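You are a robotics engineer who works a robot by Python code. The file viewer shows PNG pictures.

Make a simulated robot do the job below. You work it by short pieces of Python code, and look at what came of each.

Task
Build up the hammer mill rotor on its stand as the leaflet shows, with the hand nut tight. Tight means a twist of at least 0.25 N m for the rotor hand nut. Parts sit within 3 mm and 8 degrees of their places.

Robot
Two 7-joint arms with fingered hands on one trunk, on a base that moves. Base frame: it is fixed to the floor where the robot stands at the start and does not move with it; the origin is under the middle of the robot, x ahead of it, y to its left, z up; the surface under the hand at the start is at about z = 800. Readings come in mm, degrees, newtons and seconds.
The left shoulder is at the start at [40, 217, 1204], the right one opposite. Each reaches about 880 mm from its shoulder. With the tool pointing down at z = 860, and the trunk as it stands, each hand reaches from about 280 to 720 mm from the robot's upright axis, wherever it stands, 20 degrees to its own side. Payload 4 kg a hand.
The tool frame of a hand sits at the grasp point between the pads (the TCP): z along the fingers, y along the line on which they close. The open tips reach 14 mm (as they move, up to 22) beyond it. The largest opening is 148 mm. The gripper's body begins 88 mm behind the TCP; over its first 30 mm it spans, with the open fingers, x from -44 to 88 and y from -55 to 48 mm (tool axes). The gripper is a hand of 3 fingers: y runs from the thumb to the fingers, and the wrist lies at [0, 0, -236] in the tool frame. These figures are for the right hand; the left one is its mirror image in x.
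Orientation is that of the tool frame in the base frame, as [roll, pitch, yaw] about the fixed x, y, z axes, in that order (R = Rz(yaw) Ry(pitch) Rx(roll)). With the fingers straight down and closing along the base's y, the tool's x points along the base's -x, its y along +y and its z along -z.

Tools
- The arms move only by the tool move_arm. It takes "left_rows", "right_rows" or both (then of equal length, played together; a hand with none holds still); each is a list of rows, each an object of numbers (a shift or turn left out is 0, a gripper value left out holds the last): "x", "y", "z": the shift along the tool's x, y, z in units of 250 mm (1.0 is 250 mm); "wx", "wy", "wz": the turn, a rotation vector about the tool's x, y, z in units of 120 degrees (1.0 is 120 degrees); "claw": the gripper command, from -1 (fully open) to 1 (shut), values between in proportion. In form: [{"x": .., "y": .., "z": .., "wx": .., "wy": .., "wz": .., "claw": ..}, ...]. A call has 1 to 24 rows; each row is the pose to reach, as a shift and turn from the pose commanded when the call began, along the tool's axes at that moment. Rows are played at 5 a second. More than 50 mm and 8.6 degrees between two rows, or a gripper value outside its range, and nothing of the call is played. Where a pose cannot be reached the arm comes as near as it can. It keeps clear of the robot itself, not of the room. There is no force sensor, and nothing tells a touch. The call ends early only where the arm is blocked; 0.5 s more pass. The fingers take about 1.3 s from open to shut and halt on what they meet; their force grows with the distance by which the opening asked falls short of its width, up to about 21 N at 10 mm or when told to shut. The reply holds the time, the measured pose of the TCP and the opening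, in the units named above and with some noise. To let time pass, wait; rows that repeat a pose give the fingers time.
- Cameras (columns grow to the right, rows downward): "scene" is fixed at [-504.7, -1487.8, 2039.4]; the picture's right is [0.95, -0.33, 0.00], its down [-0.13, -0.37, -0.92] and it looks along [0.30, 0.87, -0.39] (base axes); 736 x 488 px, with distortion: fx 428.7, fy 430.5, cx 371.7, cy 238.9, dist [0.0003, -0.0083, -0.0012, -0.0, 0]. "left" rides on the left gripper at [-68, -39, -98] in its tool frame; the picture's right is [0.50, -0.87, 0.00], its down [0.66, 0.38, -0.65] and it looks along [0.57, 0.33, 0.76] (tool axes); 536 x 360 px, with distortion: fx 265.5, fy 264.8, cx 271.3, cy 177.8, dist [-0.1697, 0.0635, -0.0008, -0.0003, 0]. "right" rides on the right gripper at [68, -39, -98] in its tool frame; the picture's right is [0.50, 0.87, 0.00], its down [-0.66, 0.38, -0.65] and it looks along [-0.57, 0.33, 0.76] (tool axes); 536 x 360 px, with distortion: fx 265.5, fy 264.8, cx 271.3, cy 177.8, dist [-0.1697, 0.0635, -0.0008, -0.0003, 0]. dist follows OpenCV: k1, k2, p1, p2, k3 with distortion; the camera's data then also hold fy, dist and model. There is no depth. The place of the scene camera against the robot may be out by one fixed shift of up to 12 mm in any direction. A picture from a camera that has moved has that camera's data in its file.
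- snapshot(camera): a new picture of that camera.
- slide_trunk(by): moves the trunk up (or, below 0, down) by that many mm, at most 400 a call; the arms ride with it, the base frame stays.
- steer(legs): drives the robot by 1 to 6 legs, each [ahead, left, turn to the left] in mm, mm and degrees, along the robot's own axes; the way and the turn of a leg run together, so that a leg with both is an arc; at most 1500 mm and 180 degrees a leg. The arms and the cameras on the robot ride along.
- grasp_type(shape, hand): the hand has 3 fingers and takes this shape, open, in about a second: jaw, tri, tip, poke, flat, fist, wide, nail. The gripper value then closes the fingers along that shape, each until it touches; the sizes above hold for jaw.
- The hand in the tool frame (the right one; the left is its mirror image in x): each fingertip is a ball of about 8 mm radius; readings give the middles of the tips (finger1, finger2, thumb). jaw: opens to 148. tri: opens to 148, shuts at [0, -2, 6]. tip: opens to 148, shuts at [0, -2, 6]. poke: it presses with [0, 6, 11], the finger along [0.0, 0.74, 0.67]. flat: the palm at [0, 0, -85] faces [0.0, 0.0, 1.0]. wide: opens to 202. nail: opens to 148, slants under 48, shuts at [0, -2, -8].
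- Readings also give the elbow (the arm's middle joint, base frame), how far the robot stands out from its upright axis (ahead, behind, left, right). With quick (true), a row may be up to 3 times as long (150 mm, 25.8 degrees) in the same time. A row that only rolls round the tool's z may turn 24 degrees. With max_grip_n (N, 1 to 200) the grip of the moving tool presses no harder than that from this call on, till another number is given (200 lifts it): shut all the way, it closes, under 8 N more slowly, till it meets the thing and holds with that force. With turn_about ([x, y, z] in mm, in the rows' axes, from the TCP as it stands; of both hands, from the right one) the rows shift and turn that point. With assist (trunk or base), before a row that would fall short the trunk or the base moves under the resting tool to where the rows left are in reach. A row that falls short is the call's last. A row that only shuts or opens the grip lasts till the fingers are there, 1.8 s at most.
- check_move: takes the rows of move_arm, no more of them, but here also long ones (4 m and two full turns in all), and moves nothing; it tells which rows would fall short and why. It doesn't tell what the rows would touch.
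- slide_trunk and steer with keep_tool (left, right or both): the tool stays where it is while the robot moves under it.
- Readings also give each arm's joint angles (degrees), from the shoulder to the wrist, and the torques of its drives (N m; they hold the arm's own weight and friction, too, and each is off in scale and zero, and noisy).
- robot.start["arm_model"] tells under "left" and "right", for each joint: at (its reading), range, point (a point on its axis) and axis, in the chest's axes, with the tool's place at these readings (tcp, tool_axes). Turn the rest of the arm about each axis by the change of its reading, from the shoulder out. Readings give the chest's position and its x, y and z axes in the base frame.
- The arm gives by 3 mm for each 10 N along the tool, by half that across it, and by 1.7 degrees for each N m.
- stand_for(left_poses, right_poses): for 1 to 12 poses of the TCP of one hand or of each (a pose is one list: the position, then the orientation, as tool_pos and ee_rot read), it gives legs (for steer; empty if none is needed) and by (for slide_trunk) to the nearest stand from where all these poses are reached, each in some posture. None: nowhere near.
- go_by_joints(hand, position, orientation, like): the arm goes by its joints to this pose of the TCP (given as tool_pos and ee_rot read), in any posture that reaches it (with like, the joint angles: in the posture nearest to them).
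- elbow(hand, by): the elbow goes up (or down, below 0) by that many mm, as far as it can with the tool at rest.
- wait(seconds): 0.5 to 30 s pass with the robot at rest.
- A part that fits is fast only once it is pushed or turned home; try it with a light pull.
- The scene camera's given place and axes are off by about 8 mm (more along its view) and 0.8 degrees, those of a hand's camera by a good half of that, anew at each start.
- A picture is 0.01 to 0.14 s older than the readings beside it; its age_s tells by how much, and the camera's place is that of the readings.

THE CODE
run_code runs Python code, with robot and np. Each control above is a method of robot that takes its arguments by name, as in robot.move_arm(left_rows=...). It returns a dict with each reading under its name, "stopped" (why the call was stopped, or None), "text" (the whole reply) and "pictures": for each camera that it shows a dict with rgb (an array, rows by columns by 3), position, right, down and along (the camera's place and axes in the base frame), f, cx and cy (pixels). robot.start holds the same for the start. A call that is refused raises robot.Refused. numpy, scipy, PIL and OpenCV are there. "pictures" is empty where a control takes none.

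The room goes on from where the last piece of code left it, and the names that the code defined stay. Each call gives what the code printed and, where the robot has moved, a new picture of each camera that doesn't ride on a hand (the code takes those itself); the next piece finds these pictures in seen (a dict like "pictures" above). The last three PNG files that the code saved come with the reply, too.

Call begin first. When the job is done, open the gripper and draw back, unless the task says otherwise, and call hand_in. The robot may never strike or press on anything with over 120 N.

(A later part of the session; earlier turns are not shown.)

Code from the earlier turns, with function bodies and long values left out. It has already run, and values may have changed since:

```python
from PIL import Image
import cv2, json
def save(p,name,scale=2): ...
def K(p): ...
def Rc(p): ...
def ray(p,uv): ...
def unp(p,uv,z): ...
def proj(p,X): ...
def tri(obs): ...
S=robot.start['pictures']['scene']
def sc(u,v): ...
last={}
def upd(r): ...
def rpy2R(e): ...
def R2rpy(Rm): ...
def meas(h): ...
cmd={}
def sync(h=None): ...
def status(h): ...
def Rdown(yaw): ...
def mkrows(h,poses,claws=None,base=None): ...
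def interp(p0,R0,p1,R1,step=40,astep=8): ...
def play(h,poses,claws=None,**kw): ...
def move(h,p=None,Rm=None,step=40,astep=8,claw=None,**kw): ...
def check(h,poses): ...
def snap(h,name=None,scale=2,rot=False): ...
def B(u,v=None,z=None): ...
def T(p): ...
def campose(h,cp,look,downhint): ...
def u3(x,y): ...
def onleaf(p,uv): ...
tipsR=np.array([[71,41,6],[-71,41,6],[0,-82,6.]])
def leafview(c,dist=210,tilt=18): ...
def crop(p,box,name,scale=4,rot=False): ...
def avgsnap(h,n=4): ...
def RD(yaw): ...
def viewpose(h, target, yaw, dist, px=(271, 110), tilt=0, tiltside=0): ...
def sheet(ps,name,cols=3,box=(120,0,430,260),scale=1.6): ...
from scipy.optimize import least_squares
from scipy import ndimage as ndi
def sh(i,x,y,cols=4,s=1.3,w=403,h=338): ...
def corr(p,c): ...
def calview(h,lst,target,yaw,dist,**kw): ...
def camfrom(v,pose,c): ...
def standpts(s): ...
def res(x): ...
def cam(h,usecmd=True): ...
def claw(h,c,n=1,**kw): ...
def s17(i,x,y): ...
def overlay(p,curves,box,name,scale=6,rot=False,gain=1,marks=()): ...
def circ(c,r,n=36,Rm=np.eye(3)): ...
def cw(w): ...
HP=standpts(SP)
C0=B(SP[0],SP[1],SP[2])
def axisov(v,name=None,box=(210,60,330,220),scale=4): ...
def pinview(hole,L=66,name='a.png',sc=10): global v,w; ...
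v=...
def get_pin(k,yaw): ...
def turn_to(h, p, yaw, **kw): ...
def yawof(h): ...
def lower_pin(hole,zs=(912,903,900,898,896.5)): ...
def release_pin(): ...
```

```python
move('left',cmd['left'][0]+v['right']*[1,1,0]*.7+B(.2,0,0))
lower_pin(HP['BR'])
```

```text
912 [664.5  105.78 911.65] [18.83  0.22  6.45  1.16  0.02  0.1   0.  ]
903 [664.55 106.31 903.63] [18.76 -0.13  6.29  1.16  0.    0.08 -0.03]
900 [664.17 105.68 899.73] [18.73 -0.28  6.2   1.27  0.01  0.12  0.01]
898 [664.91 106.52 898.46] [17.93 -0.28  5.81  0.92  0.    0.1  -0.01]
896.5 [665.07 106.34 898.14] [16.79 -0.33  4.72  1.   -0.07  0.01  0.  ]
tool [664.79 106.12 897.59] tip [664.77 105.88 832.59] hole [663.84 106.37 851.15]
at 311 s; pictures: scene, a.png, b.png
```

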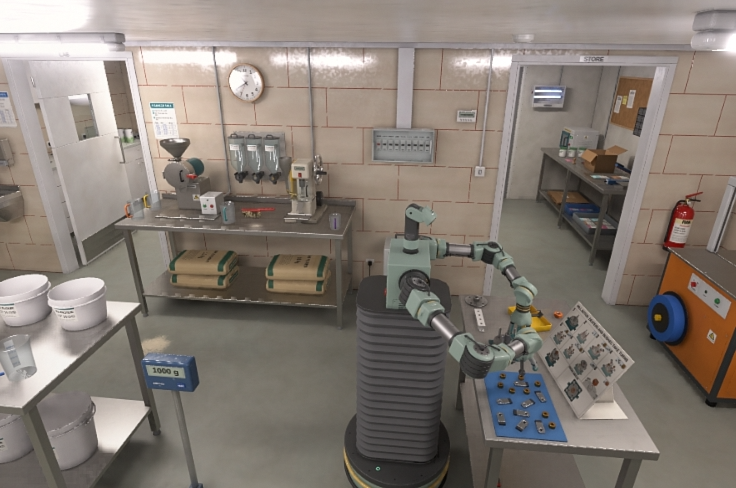

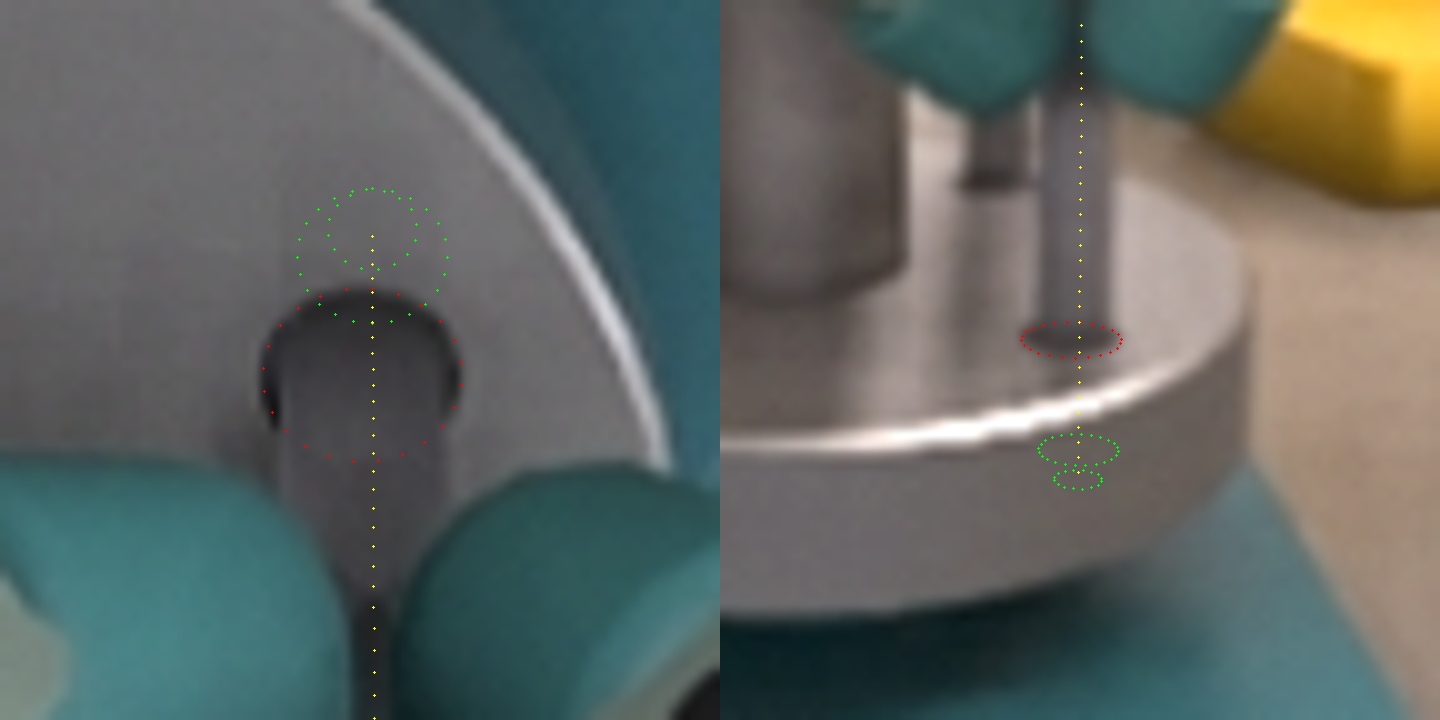

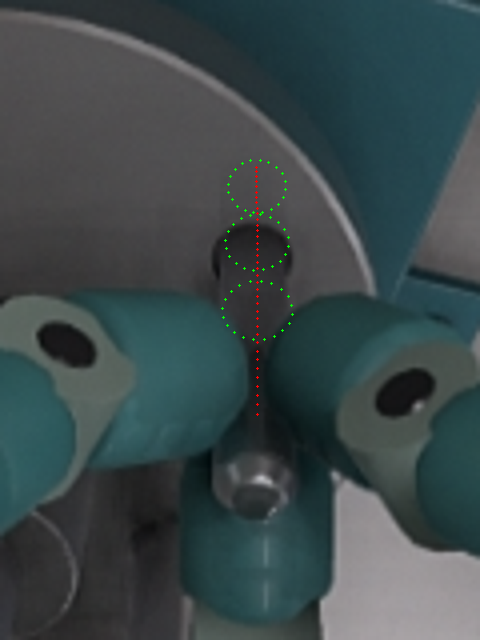

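```python
release_pin(); move('left',np.r_[cmd['left'][0][:2],1000])
turn_to('left',B(570,320,1000),120,claw=-1)
obsL=campose('left',B(520,440,970),B(631,140,915),[0,0,1]); print(T(obsL[0]),T(obsL[0]+tipsR@obsL[1].T))
print(check('left',interp(*cmd['left'],*obsL,200,30))[:200])
move('left',*obsL); status('left'); upd(robot.wait(seconds=.5))
W=cam('left'); R0=cam('right')
PZ=904
def standov(q,name,hw=70,scale=8,rot=True,gain=1.3,extra=[]):
    c=np.round(proj(q,C0+[0,0,30])).astype(int); box=(c[0]-int(hw*1.3),c[1]-hw,c[0]+int(hw*1.3),c[1]+hw)
    return overlay(q,[np.vstack([circ(np.r_[HP[k][:2],PZ],3,12) for k in('FR','FL','BR','BL')]),circ(C0,63,60)]+extra,box,name,scale,rot,gain)
standov(W,'a.png')
mv=[]
for tgt,yaw,dist in[((620,-100,810),60,260),((620,-270,810),60,260),((620,-270,810),150,260),((620,-100,810),150,260),((620,-100,810),-20,260),((620,-270,810),-20,260)]:
    p,Rm=viewpose('right',B(*tgt),yaw,dist,px=(271,110)); p[2]=max(p[2],950)
    t=check('right',interp(*cmd['right'],p,Rm,200,30))
    if not t.startswith('every'): print('skip',yaw,t[:150]); continue
    if len(mv)==0: move('right',p,Rm)
    else: turn_to('right',p,yaw)
    upd(robot.wait(seconds=.5)); status('right'); mv.append(cam('right'))
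sheet(mv,'b.png',3,scale=1.7)
```

```text
[562.83 324.92 944.09] [[586.11 261.95 991.53]
 [486.58 326.4  913.4 ]
 [619.77 375.7  913.44]]
every row is in reach
left fingertips at the last pose, as now bent (base frame): [[578.0, 96.0, 913.0], [642.0, -4.0, 991.0], [720.0, 87.0, 913.0]]
left pos [646.9  64.1 943.7] rot [157.6 -33.3 -57.4] open 146.9 stopped None t 320.9 q [  62.2   71.6  -77.3  122.6 -102.6   54.    79.4]
right pos [ 509.6 -381.7  949.8] rot [ 179.7    0.  -144.3] open 147.5 stopped None t 323.7 q [  93.7   46.9 -103.1  106.1 -118.9   94.8   60.2]
right pos [ 436.5 -537.6  949.4] rot [ 179.6    0.1 -144.3] open 147.5 stopped None t 325.8 q [  95.9   63.8 -106.2   95.4 -116.6   94.3   32.5]
right pos [ 487.7 -518.   948.8] rot [179.9   0.3 -54.2] open 147.5 stopped None t 329.2 q [ 101.3   54.3 -115.2   89.4 -108.8   88.2  -53.5]
right pos [ 558.3 -362.5  948.2] rot [179.8   0.2 -54.3] open 147.5 stopped None t 332.0 q [  97.9   37.8 -109.6   96.8 -111.4   88.8  -29.1]
right pos [ 487.6 -337.8  951.3] rot [-179.9   -0.1  135.9] open 147.5 stopped None t 337.9 q [  82.8   46.6  -87.4  115.2 -130.8  109.3  142.9]
right pos [ 416.6 -495.8  949.5] rot [-179.9   -0.1  135.9] open 147.5 stopped None t 340.5 q [  83.3   67.   -88.3  106.9 -126.9  104.8  116.6]
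at 341 s; pictures: scene, a.png, b.png
```

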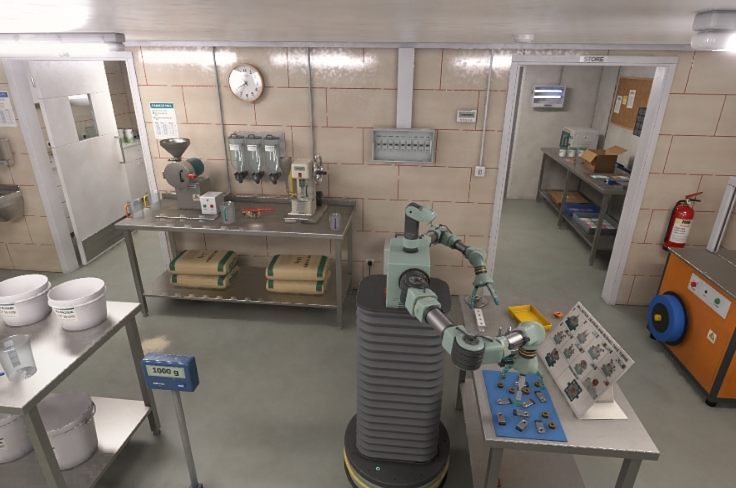

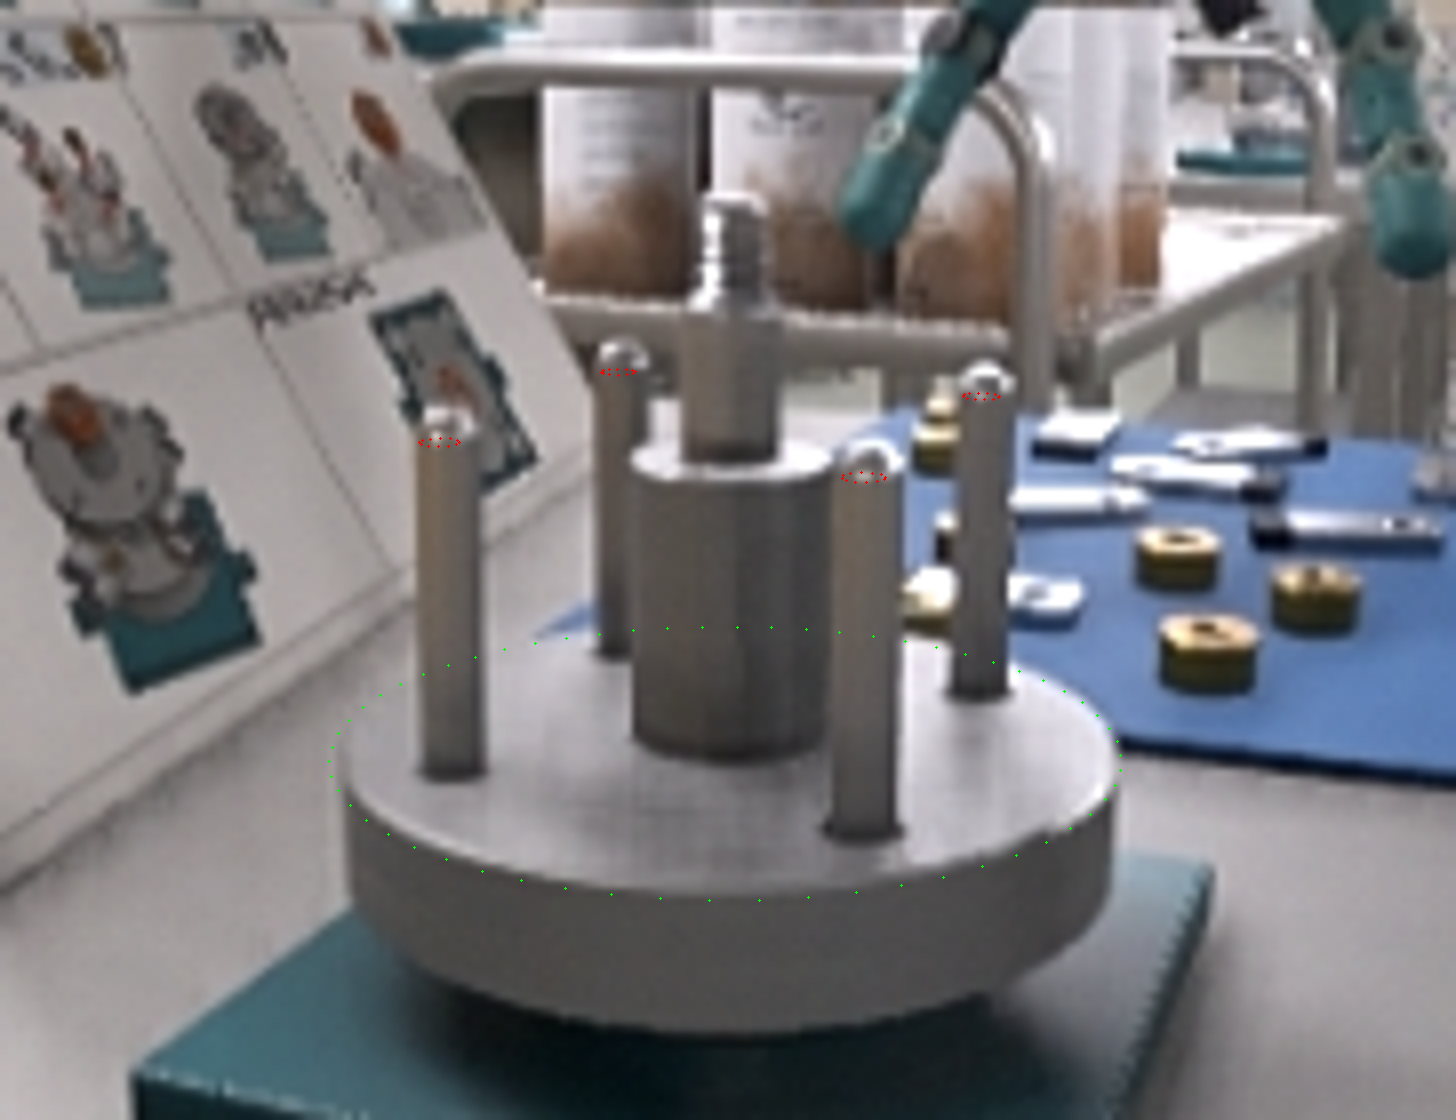

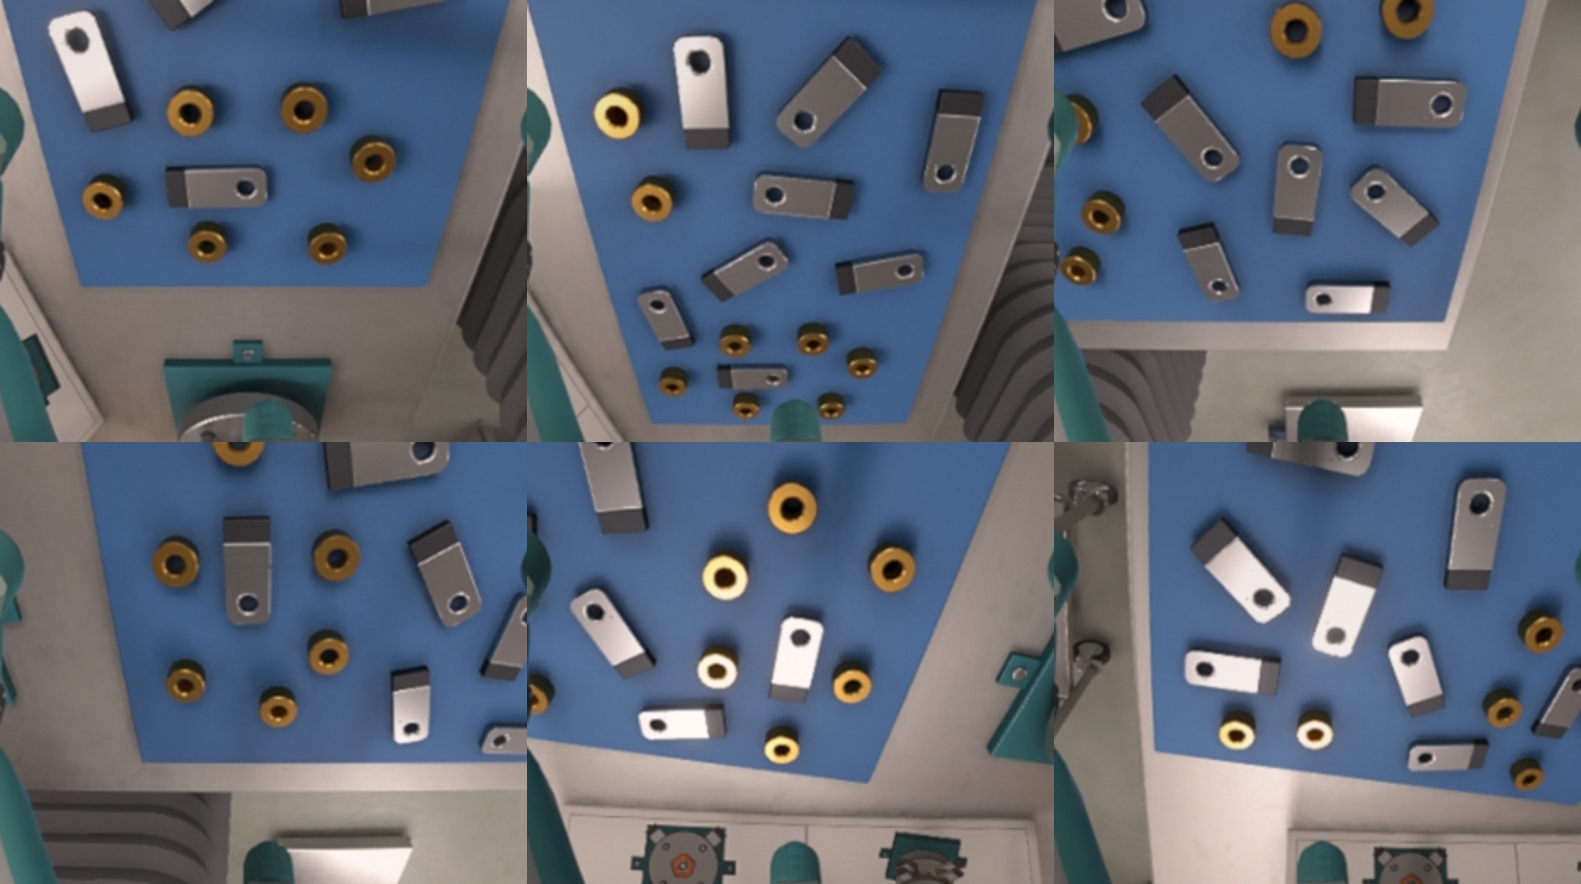

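```python
ob={'h0':[(0,246,188),(1,773,378),(3,248,603),(4,800,637)],'h1':[(0,78,39),(1,657,305),(4,657,724),(5,1425,757)],'h2':[(1,766,261),(2,1213,158),(3,457,602),(4,595,611),(5,1410,656)],
'h3':[(1,905,270),(2,1218,286),(3,411,728),(5,1480,503)],'h4':[(1,773,195),(2,1299,166),(5,1336,635)],'h5':[(1,699,61),(2,1442,104),(5,1205,668)],'h6':[(1,803,120),(2,1375,191),(5,1263,597)],'h7':[(1,944,172),(2,1323,299)],
'b0':[(0,190,114),(1,735,344),(3,337,558),(4,717,671),(5,1503,711)],'b1':[(0,304,110),(1,813,342),(2,1101,216),(3,328,656),(4,725,578),(5,1543,634)],'b2':[(0,373,162),(1,862,365),(3,278,711),(4,792,508)],'b3':[(0,327,247),(1,832,408),(3,185,685),(4,892,569)],
'b4':[(0,207,246),(1,746,408),(3,175,565),(4,852,686)],'b5':[(0,103,201),(1,673,384),(4,782,749),(5,1527,776)],'b6':[(1,652,202),(2,1296,31),(5,1315,734)],'b7':[(1,617,116),(2,1407,10),(5,1236,735)]}
PT={}
for k,l in ob.items():
    X,e=tri([(mv[i],s17(i,x,y)) for i,x,y in l]);PT[k]=X;print(k,T(X),np.abs(e).max())
for k,l in dict(m1=[(0,427,287),(1,907,423),(3,141,762)],m2=[(0,80,286),(1,651,423),(4,869,782)]).items():
    X,e=tri([(mv[i],s17(i,x,y)) for i,x,y in l]);print(k,T(X),np.abs(e).max())
def ortho(q,c,z,hw=50,res=.25,ang=0):
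    # top-down picture; image right = +u (turned by ang), image up = +v
    n=int(2*hw/res); g=(np.arange(n)-(n-1)/2)*res; a,b=np.meshgrid(g,-g)
    ca,sa=np.cos(np.radians(ang)),np.sin(np.radians(ang)); ct=T(np.r_[c[:2],0])
    X=B(np.c_[ct[0]+a.ravel()*ca-b.ravel()*sa,ct[1]+a.ravel()*sa+b.ravel()*ca,np.full(n*n,z)])
    uv=fproj(q,X).astype(np.float32).reshape(n,n,2)
    return cv2.remap(q['rgb'],uv[...,0],uv[...,1],cv2.INTER_CUBIC)
def fproj(q,X):
    c=(X-q['position'])@Rc(q); x=c[...,0]/c[...,2];y=c[...,1]/c[...,2];r2=x*x+y*y;k1,k2,p1,p2,k3=q['dist'];f=1+k1*r2+k2*r2*r2
    return np.stack([q['f']*(x*f+2*p1*x*y+p2*(r2+2*x*x))+q['cx'],q['fy']*(y*f+p1*(r2+2*y*y)+2*p2*x*y)+q['cy']],-1)
def grid(im,res,step=10):
    im=im.copy();n=im.shape[0]
    for k in range(-20,21):
        x=int(round((n-1)/2+k*step/res))
        if 0<=x<n: im[::4,x]=(255,0,0) if k==0 else (255,255,0); im[x,::4]=(255,0,0) if k==0 else (255,255,0)
    return im
Image.fromarray(np.hstack([grid(ortho(mv[3],PT['h0'],810,50,.125),.125),grid(ortho(mv[0],PT['h0'],810,50,.125),.125)])).save('a.png')
```

```text
h0 [630.49 -91.7  813.04] 0.5
h1 [ 711.34 -175.3   814.05] 0.9
h2 [ 633.18 -211.74  813.24] 0.9
h3 [ 540.71 -203.5   814.03] 0.6
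h4 [ 627.98 -259.6   813.97] 0.6
h5 [ 663.79 -334.84  813.25] 0.5
h6 [ 611.85 -304.01  813.26] 0.5
h7 [ 529.08 -274.98  813.76] 0.5
b0 [ 658.64 -137.98  818.33] 0.7
b1 [ 599.96 -138.93  818.2 ] 0.8
b2 [ 558.74 -110.36  817.06] 1.1
b3 [579.11 -52.16 816.87] 0.9
b4 [655.14 -54.   817.45] 1.1
b5 [715.34 -87.67 816.56] 0.7
b6 [ 698.95 -259.19  819.66] 0.4
b7 [ 708.79 -310.66  819.64] 1.0
m1 [500.12  -9.02 805.29] 0.7
m2 [752.4  -10.26 802.82] 0.8
at 341 s; pictures: a.png
```

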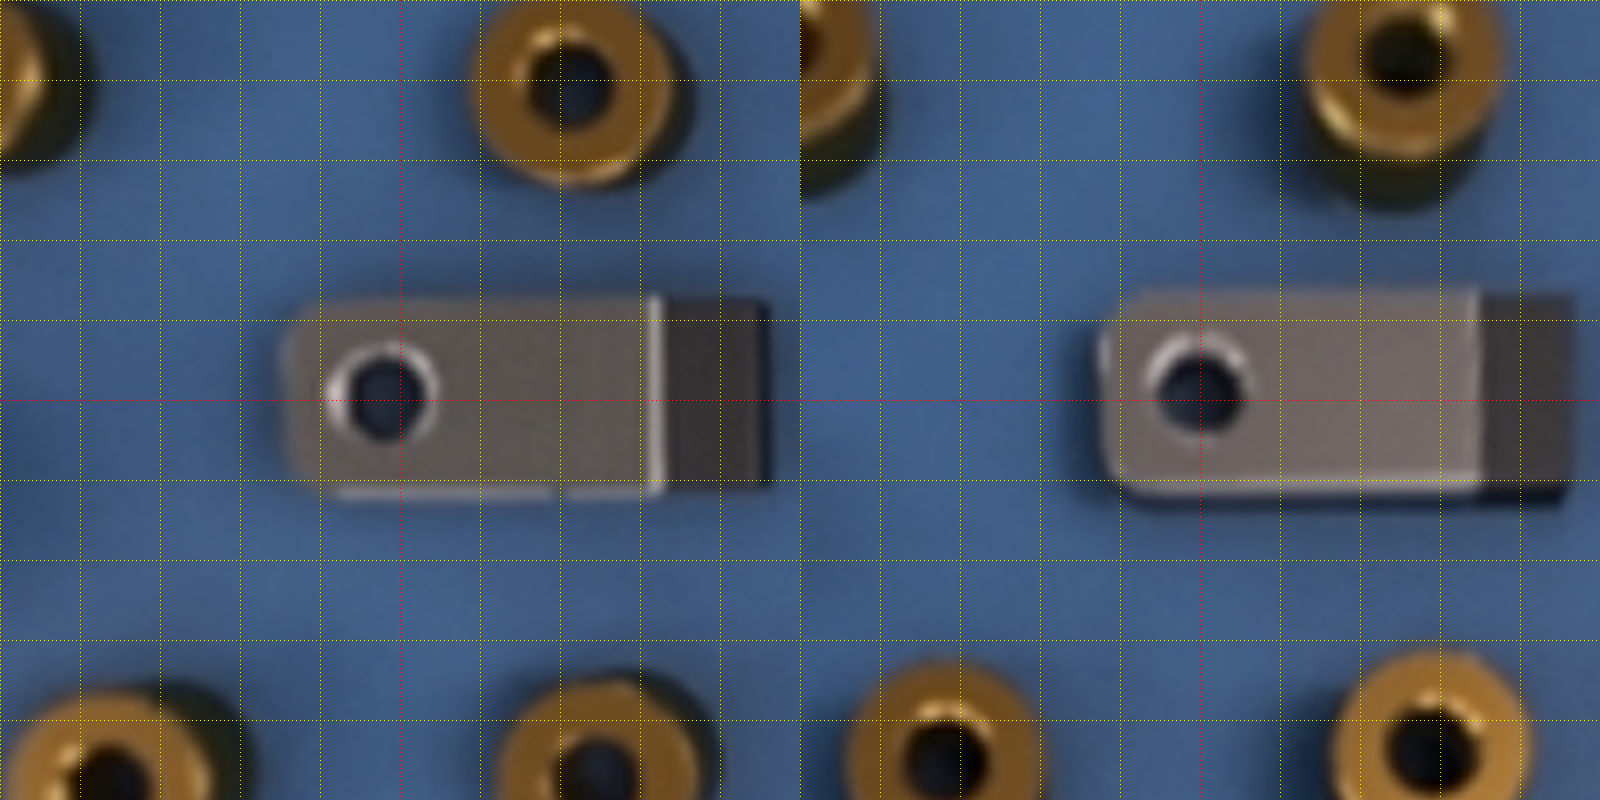

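```python
from scipy.spatial import ConvexHull
def redr(q):
    a=ndi.gaussian_filter(q['rgb'].astype(float),(.5,.5,0)); return (a[...,0]-0.72*a[...,2])/(a.sum(2)+20)
def beater_outline(x0=-12,x1=46.5,w=12.5,rc=6):
    a=np.linspace(0,np.pi/2,6)
    return np.vstack([[x1,-w],[x1,w],np.c_[x0+rc-rc*np.sin(a),w-rc+rc*np.cos(a)],np.c_[x0+rc-rc*np.cos(a),-w+rc-rc*np.sin(a)]])
def resamp(P,step=2.):
    out=[];nr=[]
    c=P.mean(0)
    for a,b in zip(P,np.roll(P,-1,0)):
        L=np.linalg.norm(b-a); n=max(1,int(round(L/step)))
        if L<1e-6: continue
        nn=np.array([(b-a)[1],-(b-a)[0]])/L; nn*=np.sign(nn@((a+b)/2-c))
        for k in range(n): out.append(a+(b-a)*(k+.5)/n); nr.append(nn)
    return np.array(out),np.array(nr)
def place2(o,x,y,ang,z):
    c,s=np.cos(np.radians(ang)),np.sin(np.radians(ang))
    return B(np.c_[x+o[:,0]*c-o[:,1]*s,y+o[:,0]*s+o[:,1]*c,np.full(len(o),z)])
def edges(F,pts,nr,rng=3,sign=-1,thr=0):
    t=np.arange(-rng,rng+.01,.25); S_=pts[:,None]+nr[:,None]*t[None,:,None]
    val=ndi.map_coordinates(F,[S_[...,1],S_[...,0]],order=1,mode='nearest')
    g=np.gradient(ndi.gaussian_filter1d(val,2,axis=1),axis=1)*4
    g=np.abs(g) if sign==0 else g*sign
    i=g.argmax(1); ok=(i>0)&(i<len(t)-1)&(g.max(1)>thr)&(pts[:,0]>3)&(pts[:,0]<532)&(pts[:,1]>3)&(pts[:,1]<356)
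    i=np.clip(i,1,len(t)-2);r=np.arange(len(i)); a,b,c=g[r,i-1],g[r,i],g[r,i+1]
    d=t[i]+.25*.5*(a-c)/(a-2*b+c-1e-12)
    return pts+nr*d[:,None],ok
def polydist(P,pts):
    # signed distance of pts to convex hull of P
    H=ConvexHull(P).equations; return (pts@H[:,:2].T+H[:,2]).max(1)
def silfit(qs,model,x0,rngs=(4,2.5,2),prior=None):
    x=np.array(x0,float); Fs=[redr(q) for q in qs]
    for rg in rngs:
        E=[]
        for q,F in zip(qs,Fs):
            P_=fproj(q,model(x)); P_=P_[ConvexHull(P_).vertices]; pts,nr=resamp(P_); e,ok=edges(F,pts,nr,rg,-1,.008); E.append(e[ok])
        def f(x_):
            r=np.concatenate([polydist(fproj(q,model(x_)),e) for q,e in zip(qs,E) if len(e)])
            return r if prior is None else np.r_[r,(x_-x0)/prior*.3]
        o=least_squares(f,x,loss='soft_l1',f_scale=.4,diff_step=None,x_scale=1.); x=o.x
    return x,np.median(np.abs(o.fun))
ZM=804.
dark={'h0':(3,247,520),'h1':(0,108,124),'h2':(2,1160,92),'h3':(2,1197,231),'h4':(2,1293,232),'h5':(2,1356,101),'h6':(2,1421,232),'h7':(2,1387,297)}
parts={}
for k in ob:
    qs=[mv[i] for i,x,y in ob[k] if 20<y%442<400 and 40<x%527<490]; t=T(PT[k])
    if k[0]=='h':
        i,x,y=dark[k]; d=T(unp(mv[i],s17(i,x,y),813.5))-t; a0=np.degrees(np.arctan2(d[1],d[0]))
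        def model(x): 
            o_=beater_outline(x[3],x[4],x[5]); return np.vstack([place2(o_,x[0],x[1],x[2],x[6]),place2(o_,x[0],x[1],x[2],ZM)])
        x,e=silfit(qs,model,np.array([t[0],t[1],a0,-12,46.5,12.5,813.5]),prior=np.array([.1,.1,10,1,1,1,1]))
    else:
        def model(x):
            o_=circ([0,0,0],x[2],40)[:,:2]; return np.vstack([place2(o_,x[0],x[1],0,x[3]),place2(o_,x[0],x[1],0,ZM)])
        x,e=silfit(qs,model,np.array([t[0],t[1],12,818]),prior=np.array([1,1,1,1]))
    parts[k]=x; print(k,len(qs),x,round(e,2))
```

```text
h0 4 [630.48 -91.43   0.41 -11.71  44.33  11.93 814.43] 0.71
h1 4 [ 712.76 -175.29  101.78  -12.     44.94   10.95  815.58] 0.48
h2 5 [ 633.08 -211.56   32.81  -11.48   43.85   10.87  816.72] 0.92
h3 4 [ 540.68 -202.78   11.62  -11.54   44.48   10.28  816.88] 0.62
h4 3 [ 628.01 -259.52  172.93  -12.42   44.13   11.78  815.7 ] 0.52
h5 3 [ 663.69 -334.85   90.12  -11.24   44.87   11.34  817.31] 0.57
h6 3 [ 611.88 -304.04 -131.41  -11.15   45.43   10.36  820.09] 0.36
h7 2 [ 527.47 -274.96  -91.36  -11.92   43.95   10.52  815.87] 0.35
b0 5 [ 658.85 -137.71   10.67  822.16] 0.74
b1 6 [ 599.98 -138.83   10.55  821.7 ] 0.81
b2 4 [ 558.43 -109.93   11.03  820.36] 0.86
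b3 3 [578.99 -51.17  10.5  820.5 ] 0.79
b4 3 [655.   -53.38  10.36 822.46] 0.81
b5 4 [716.8  -86.14  10.32 819.53] 0.64
b6 3 [ 699.42 -258.64   11.35  822.74] 0.84
b7 2 [ 710.77 -310.03   11.3   820.2 ] 0.6
at 341 s; pictures: none, as the robot has not moved
```

```python
bush={k:(np.array(parts[k][:2])+T(PT[k])[:2])/2 for k in parts if k[0]=='b'}
beat={k:np.r_[(np.array(parts[k][:2])+T(PT[k])[:2])/2,parts[k][2]] for k in parts if k[0]=='h'}
onmat=set(parts)
def fingerballs(p,Rm,r):
    out=[]
    for az in(30,150,270):
        d=np.array([np.cos(np.radians(az)),np.sin(np.radians(az)),0])
        ch=[(r,6),(r+15,-7),(49+(r-19)*.6,-38),(37,-87)]
        for (r0,z0),(r1,z1) in zip(ch,ch[1:]):
            for s in np.linspace(0,1,7): out.append(p+Rm@(d*(r0+(r1-r0)*s)+[0,0,z0+(z1-z0)*s]))
    return np.array(out)
def sd_cyl(X,c,r,z1):
    dr=np.linalg.norm(X[:,:2]-c,axis=1)-r; dz=X[:,2]-z1
    return np.where((dr>0)&(dz>0),np.hypot(dr,dz),np.maximum(dr,dz))
def sd_beat(X,b,z1):
    c,s=np.cos(np.radians(b[2])),np.sin(np.radians(b[2])); d=X[:,:2]-b[:2]; lx=d[:,0]*c+d[:,1]*s; ly=-d[:,0]*s+d[:,1]*c
    q=np.c_[np.abs(lx-17)-29,np.abs(ly)-12.5,X[:,2]-z1]
    return np.linalg.norm(np.maximum(q,0),axis=1)+np.minimum(q.max(1),0)
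def matclear(p,Rm,r,skip):
    X=T(fingerballs(p,Rm,r)); m=99
    for k in onmat:
        if k==skip: continue
        m=min(m,(sd_cyl(X,bush[k],12,818) if k[0]=='b' else sd_beat(X,beat[k],814)).min()-10)
    return m
def beatgrasp(k,off=30.3):
    b=beat[k]; d=np.array([np.cos(np.radians(b[2])),np.sin(np.radians(b[2]))]); y=(b[2]-30+60)%360-60
    return B(np.r_[b[:2]+d*off,818]),y
for k in sorted(beat):
    p,y=beatgrasp(k); print(k,T(p),round(y,1),round(matclear(p,RD(y),29,k),1))
for k in sorted(bush):
    print(k,bush[k],[round(matclear(B(np.r_[bush[k],819.5]),RD(y),25,k)) for y in range(0,120,15)])
```

```text
h0 [660.79 -91.35 818.  ] -29.6 -7.8
h1 [ 705.86 -145.63  818.  ] 71.8 3.3
h2 [ 658.6  -195.23  818.  ] 2.8 0.0
h3 [ 570.37 -197.03  818.  ] -18.4 10.8
h4 [ 597.93 -255.83  818.  ] 142.9 -8.1
h5 [ 663.68 -304.54  818.  ] 60.1 -3.1
h6 [ 591.82 -326.75  818.  ] 198.6 9.7
h7 [ 527.55 -305.26  818.  ] 238.6 15.6
b0 [ 658.75 -137.84] [0, -1, -2, -4, -4, -4, -5, -5]
b1 [ 599.97 -138.88] [-4, 0, -1, 2, 10, 4, 1, -3]
b2 [ 558.59 -110.15] [18, 11, 3, -3, -4, 0, 8, 15]
b3 [579.05 -51.66] [8, 16, 13, 7, 5, 11, 5, 3]
b4 [655.07 -53.69] [-10, -9, -8, -5, 1, -4, -8, -9]
b5 [716.07 -86.9 ] [0, 0, -1, 0, 2, 9, 6, 2]
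b6 [ 699.19 -258.92] [-2, -3, 1, 9, 5, -1, -1, 5]
b7 [ 709.78 -310.34] [-2, -4, -5, -4, -2, -3, 1, 2]
at 341 s; pictures: none, as the robot has not moved
```

```python
H='right'
turn_to(H,B(np.r_[bush['b3'],930]),15)
upd(robot.grasp_type(shape='tri',hand=H)); claw(H,cw(34))
move(H,B(np.r_[bush['b3'],845]),step=25); upd(robot.wait(seconds=.5))
def bushov(v,c,name=None,z1=818,z0=804,hw=50,scale=5):
    tp,Rt=v['tool']; cc=np.round(proj(v,np.r_[c[:2],z1])).astype(int); box=(cc[0]-hw,cc[1]-hw,cc[0]+hw,cc[1]+hw)
    return overlay(v,[circ(np.r_[c[:2],z1],12,40),circ(np.r_[c[:2],z0],12,40),circ(np.r_[c[:2],z1],5.5,24)],box,name,scale)
v0=cam(H); i0=bushov(v0,B(np.r_[bush['b3'],0])); print(T(v0['tool'][0]))
move(H,B(np.r_[bush['b3'],820]),step=8); upd(robot.wait(seconds=.5)); print(last['right_joint torques'])
v1=cam(H); i1=bushov(v1,B(np.r_[bush['b3'],0])); print(T(v1['tool'][0]))
claw(H,1,max_grip_n=10); upd(robot.wait(seconds=.5)); status(H); print(last['right_fingertips'],last['right_joint torques'])
move(H,cmd[H][0]+[0,0,30],step=8); upd(robot.wait(seconds=.5)); status(H); print(last['right_fingertips'])
v2=cam(H); tp=v2['tool'][0]; i2=bushov(v2,tp,None,tp[2]-2,tp[2]-16)
Image.fromarray(np.hstack([i0,i1,i2])).save('a.png')
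```

```text
[579.25 -51.98 844.39]
[13.51, 1.27, 7.85, 1.43, -0.09, 0.06, -0.06]
[579.06 -51.98 820.84]
right pos [ 506.  -286.5  822.8] rot [-179.9   -0.1  170.6] open 0.0 stopped None t 352.0 q [  70.7   36.7  -95.4  107.5 -138.8   94.4  119.9]
[[7.5, 4.1, 7.3], [-6.6, 4.9, 6.6], [0.1, -7.3, 6.1]] [12.79, 1.0, 7.35, 1.07, -0.04, 0.04, -0.04]
right pos [ 506.9 -286.2  849. ] rot [-179.9   -0.2  170.6] open 0.0 stopped None t 353.8 q [  73.6   37.4  -94.6  110.  -137.2   97.3  119.7]
[[6.1, 2.6, 5.8], [-6.4, 3.4, 5.3], [0.0, -7.6, 6.3]]
at 354 s; pictures: scene, a.png
```

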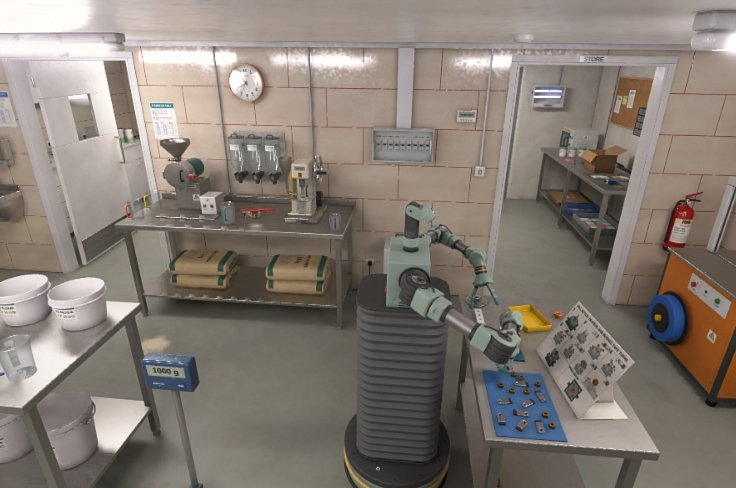

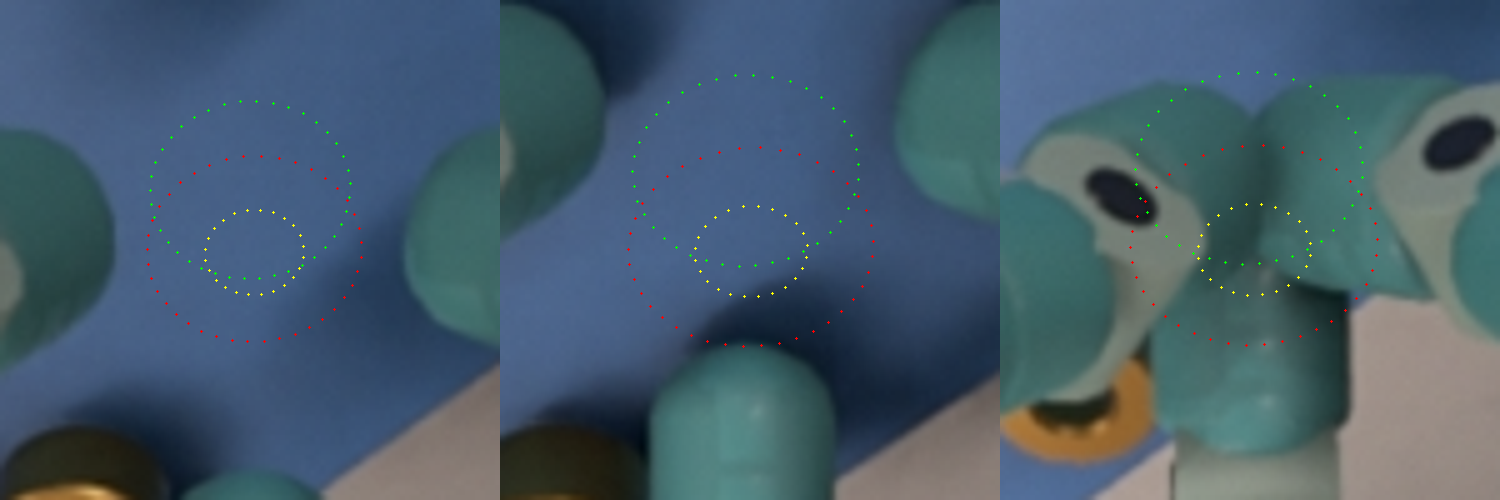

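```python
move(H,cmd[H][0]+[0,0,100],claw=None); claw(H,-1); upd(robot.wait(seconds=.5))
v3=cam(H)
overlay(v3,[np.vstack([circ(B(np.r_[bush[k],818]),12,24) for k in bush])],(0,0,536,360),'a.png',2.5)
overlay(v0,[np.vstack([circ(B(np.r_[bush[k],818]),12,24) for k in bush])],(0,0,536,360),'b.png',2)
s=robot.snapshot(camera='scene')['pictures']['scene']
Image.fromarray(np.hstack([np.array(Image.fromarray(x['rgb']).crop((470,350,580,450)).resize((770,700),Image.BICUBIC)) for x in(S,s)])).save('c.png')
```

```text
at 357 s; pictures: scene, a.png, b.png, c.png
```

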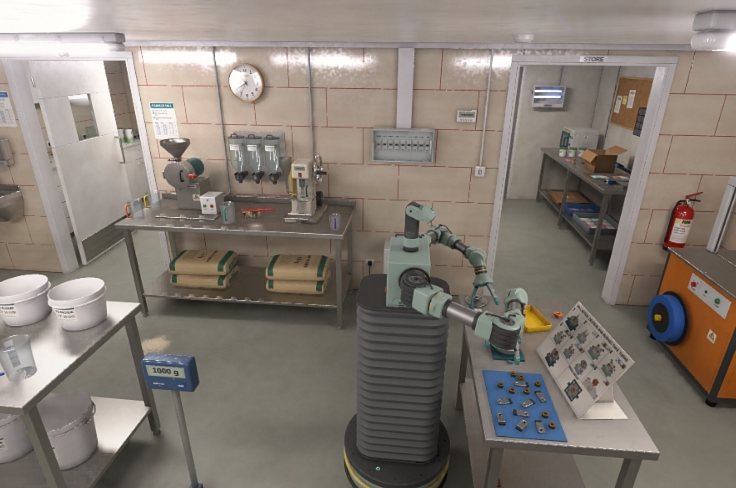

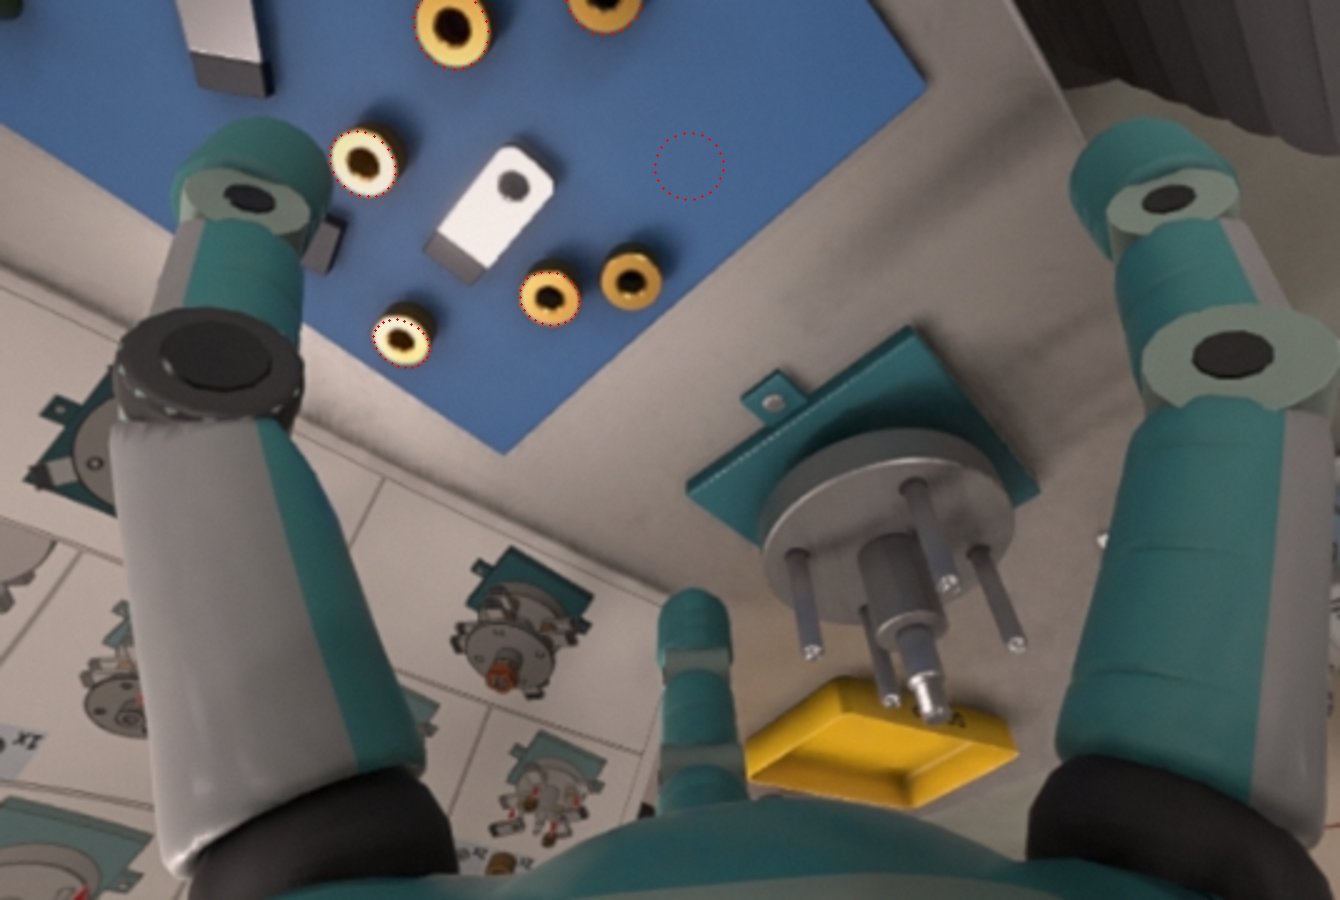

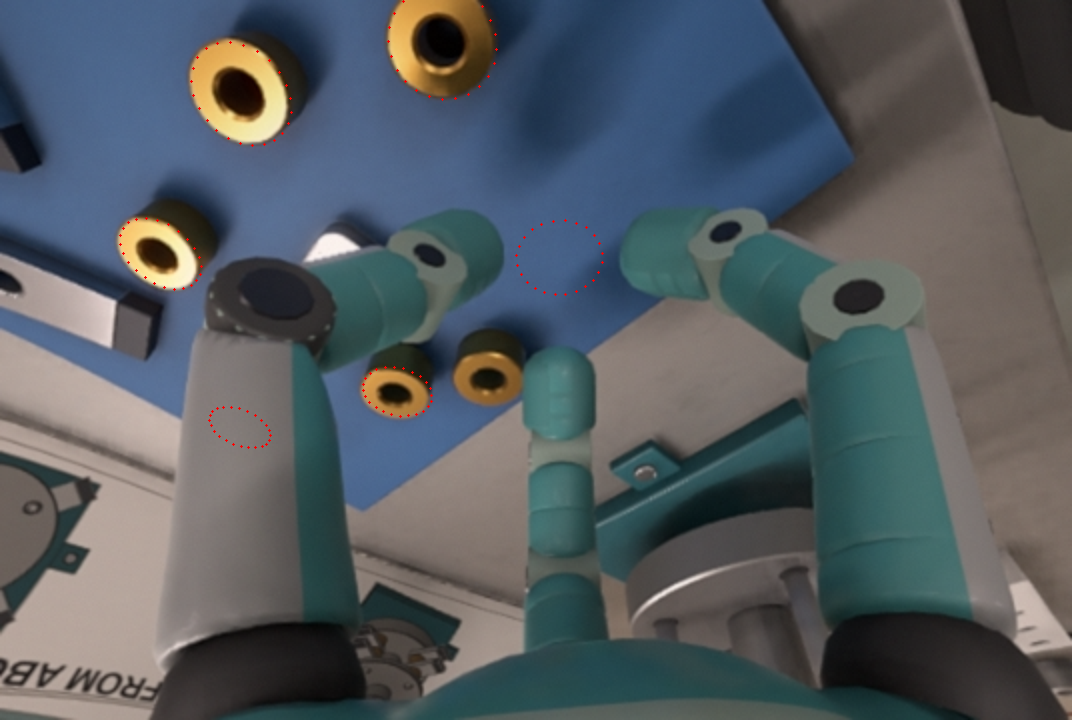

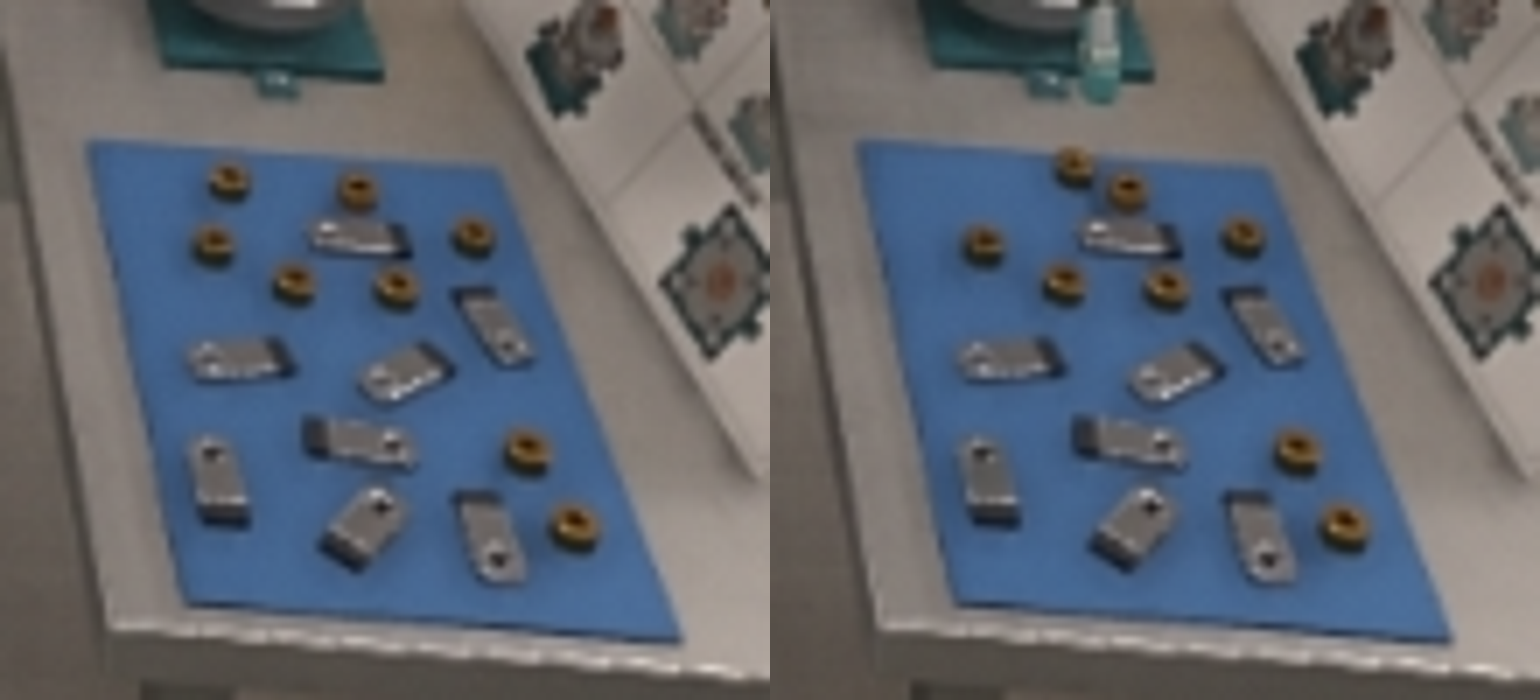

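```python
def chanR(q): return np.log(ndi.gaussian_filter(q['rgb'][...,0].astype(float),.5)+15)
def curvefit(q,F,model,x0,rngs=(3,2,1.5),thr=.03,prior=None,dbg=False):
    # model(x)-> 3D points, 3D normals pointing to the dark side
    x=np.array(x0,float)
    for rg in rngs:
        X,N=model(x); p=fproj(q,X); 
        t=fproj(q,X+np.cross([0,0,1.],N)*.1)-p; n=np.c_[t[:,1],-t[:,0]]; n/=np.linalg.norm(n,axis=1,keepdims=True)
        n*=np.sign(((fproj(q,X+N*.1)-p)*n).sum(1))[:,None]
        e,ok=edges(F,p,n,rg,-1,thr)
        if 'mask' in q: ok&=~q['mask'][np.clip(p[:,1].round().astype(int),0,359),np.clip(p[:,0].round().astype(int),0,535)]
        def f(x_):
            r=((fproj(q,model(x_)[0])-e)*n).sum(1)[ok]
            return r if prior is None else np.r_[r,(x_-x0)/prior*.3]
        o=least_squares(f,x,loss='soft_l1',f_scale=.3); x=o.x
    r=np.abs(o.fun[:ok.sum()])
    return x,(r<.8).sum()/len(ok)
def bushmodel(z,ro=None):
    u=circ([0,0,0],1,48); ui=circ([0,0,0],1,24)
    def m(x):
        c=B(x[0],x[1],z); return np.vstack([c+u*x[2],c+ui*x[3]]),np.vstack([u,-ui])
    return m
def find_bush(q,guess,z=818,hw=45):
    res=.5; im=ortho(q,B(np.r_[guess,0]),z,hw,res).astype(float); F=np.clip((im[...,0]-im[...,2]*.9),0,60)*(im[...,0]>70)
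    g=(np.arange(61)-30)*res; rr=np.hypot(*np.meshgrid(g,g)); tm=((rr<12)&(rr>6)).astype(np.float32)
    sc_=cv2.matchTemplate(F.astype(np.float32),tm,cv2.TM_CCOEFF_NORMED); n=sc_.shape[0]; gg=(np.arange(n)-(n-1)/2)*res
    sc2=sc_-.002*np.hypot(*np.meshgrid(gg,gg))
    i,j=np.unravel_index(sc2.argmax(),sc_.shape); x0=np.array([guess[0]+gg[j],guess[1]-gg[i],12,5.5])
    x,fr=curvefit(q,chanR(q),bushmodel(z),x0,prior=np.array([9,9,.3,.3]))
    return x,sc_[i,j],fr
bush['b3']=T(unp(v3,(632/2.5,282/2.5),818))[:2]
for k,q in(('b3',v3),('b3',v0),('b4',v3),('b4',v0),('b1',v3),('b1',v0),('b2',v0),('b0',v3),('b0',v0)): print(k,bush[k],find_bush(q,bush[k]))
claw(H,cw(24)); move(H,B(570,-52,835),step=30)
for z in(826,823,821,820,819,818,817):
    move(H,B(570,-52,z),step=4); upd(robot.wait(seconds=.5)); q=cam(H,False); print(z,q['tool'][0][2].round(2),last['right_joint torques'],np.array(last['right_fingertips'])[:,2])
move(H,B(570,-52,870))
```

```text
b3 [626.69 -34.57] (array([626.97, -35.4 ,  12.26,   4.62]), np.float32(0.86612415), np.float64(1.0))
b3 [626.69 -34.57] (array([628.09, -35.23,  12.18,   5.05]), np.float32(0.91152126), np.float64(1.0))
b4 [655.07 -53.69] (array([681.82, -32.44,  12.  ,   5.5 ]), np.float32(1.0), np.float64(0.0))
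b4 [655.07 -53.69] (array([656.48, -53.87,  12.11,   4.93]), np.float32(0.899373), np.float64(1.0))
b1 [ 599.97 -138.88] (array([ 624.83, -131.48,   11.99,    5.5 ]), np.float32(1.0), np.float64(0.1388888888888889))
b1 [ 599.97 -138.88] (array([ 599.75, -139.71,   11.93,    5.52]), np.float32(0.91609645), np.float64(1.0))
b2 [ 558.59 -110.15] (array([ 558.52, -110.75,   11.86,    5.06]), np.float32(0.7520624), np.float64(0.7083333333333334))
b0 [ 658.75 -137.84] (array([ 658.1 , -137.8 ,   12.17,    5.3 ]), np.float32(0.8552986), np.float64(1.0))
b0 [ 658.75 -137.84] (array([ 659.54, -138.75,   12.09,    5.64]), np.float32(0.84909695), np.float64(1.0))
826 827.28 [13.68, 1.19, 8.42, 1.64, -0.05, 0.14, -0.04] [6.4 5.8 5.6]
823 823.84 [13.93, 0.6, 8.5, 1.48, -0.07, 0.07, -0.06] [6.4 5.8 5.6]
821 821.67 [13.94, 0.46, 8.17, 1.47, -0.06, 0.1, -0.01] [6.4 5.8 5.6]
820 821.35 [12.93, -0.07, 7.25, 1.38, -0.02, 0.01, -0.04] [6.4 5.8 5.6]
819 819.55 [12.79, 0.29, 7.24, 1.48, 0.03, 0.12, -0.01] [5.2 5.  4.1]
818 820.97 [11.35, 0.76, 6.23, 0.17, -0.23, -0.07, -0.07] [5.9 6.2 6.1]
817 821.27 [10.31, 1.29, 5.49, 0.71, -0.23, -0.09, -0.02] [5.9 6.4 6.4]
at 370 s; pictures: scene
```

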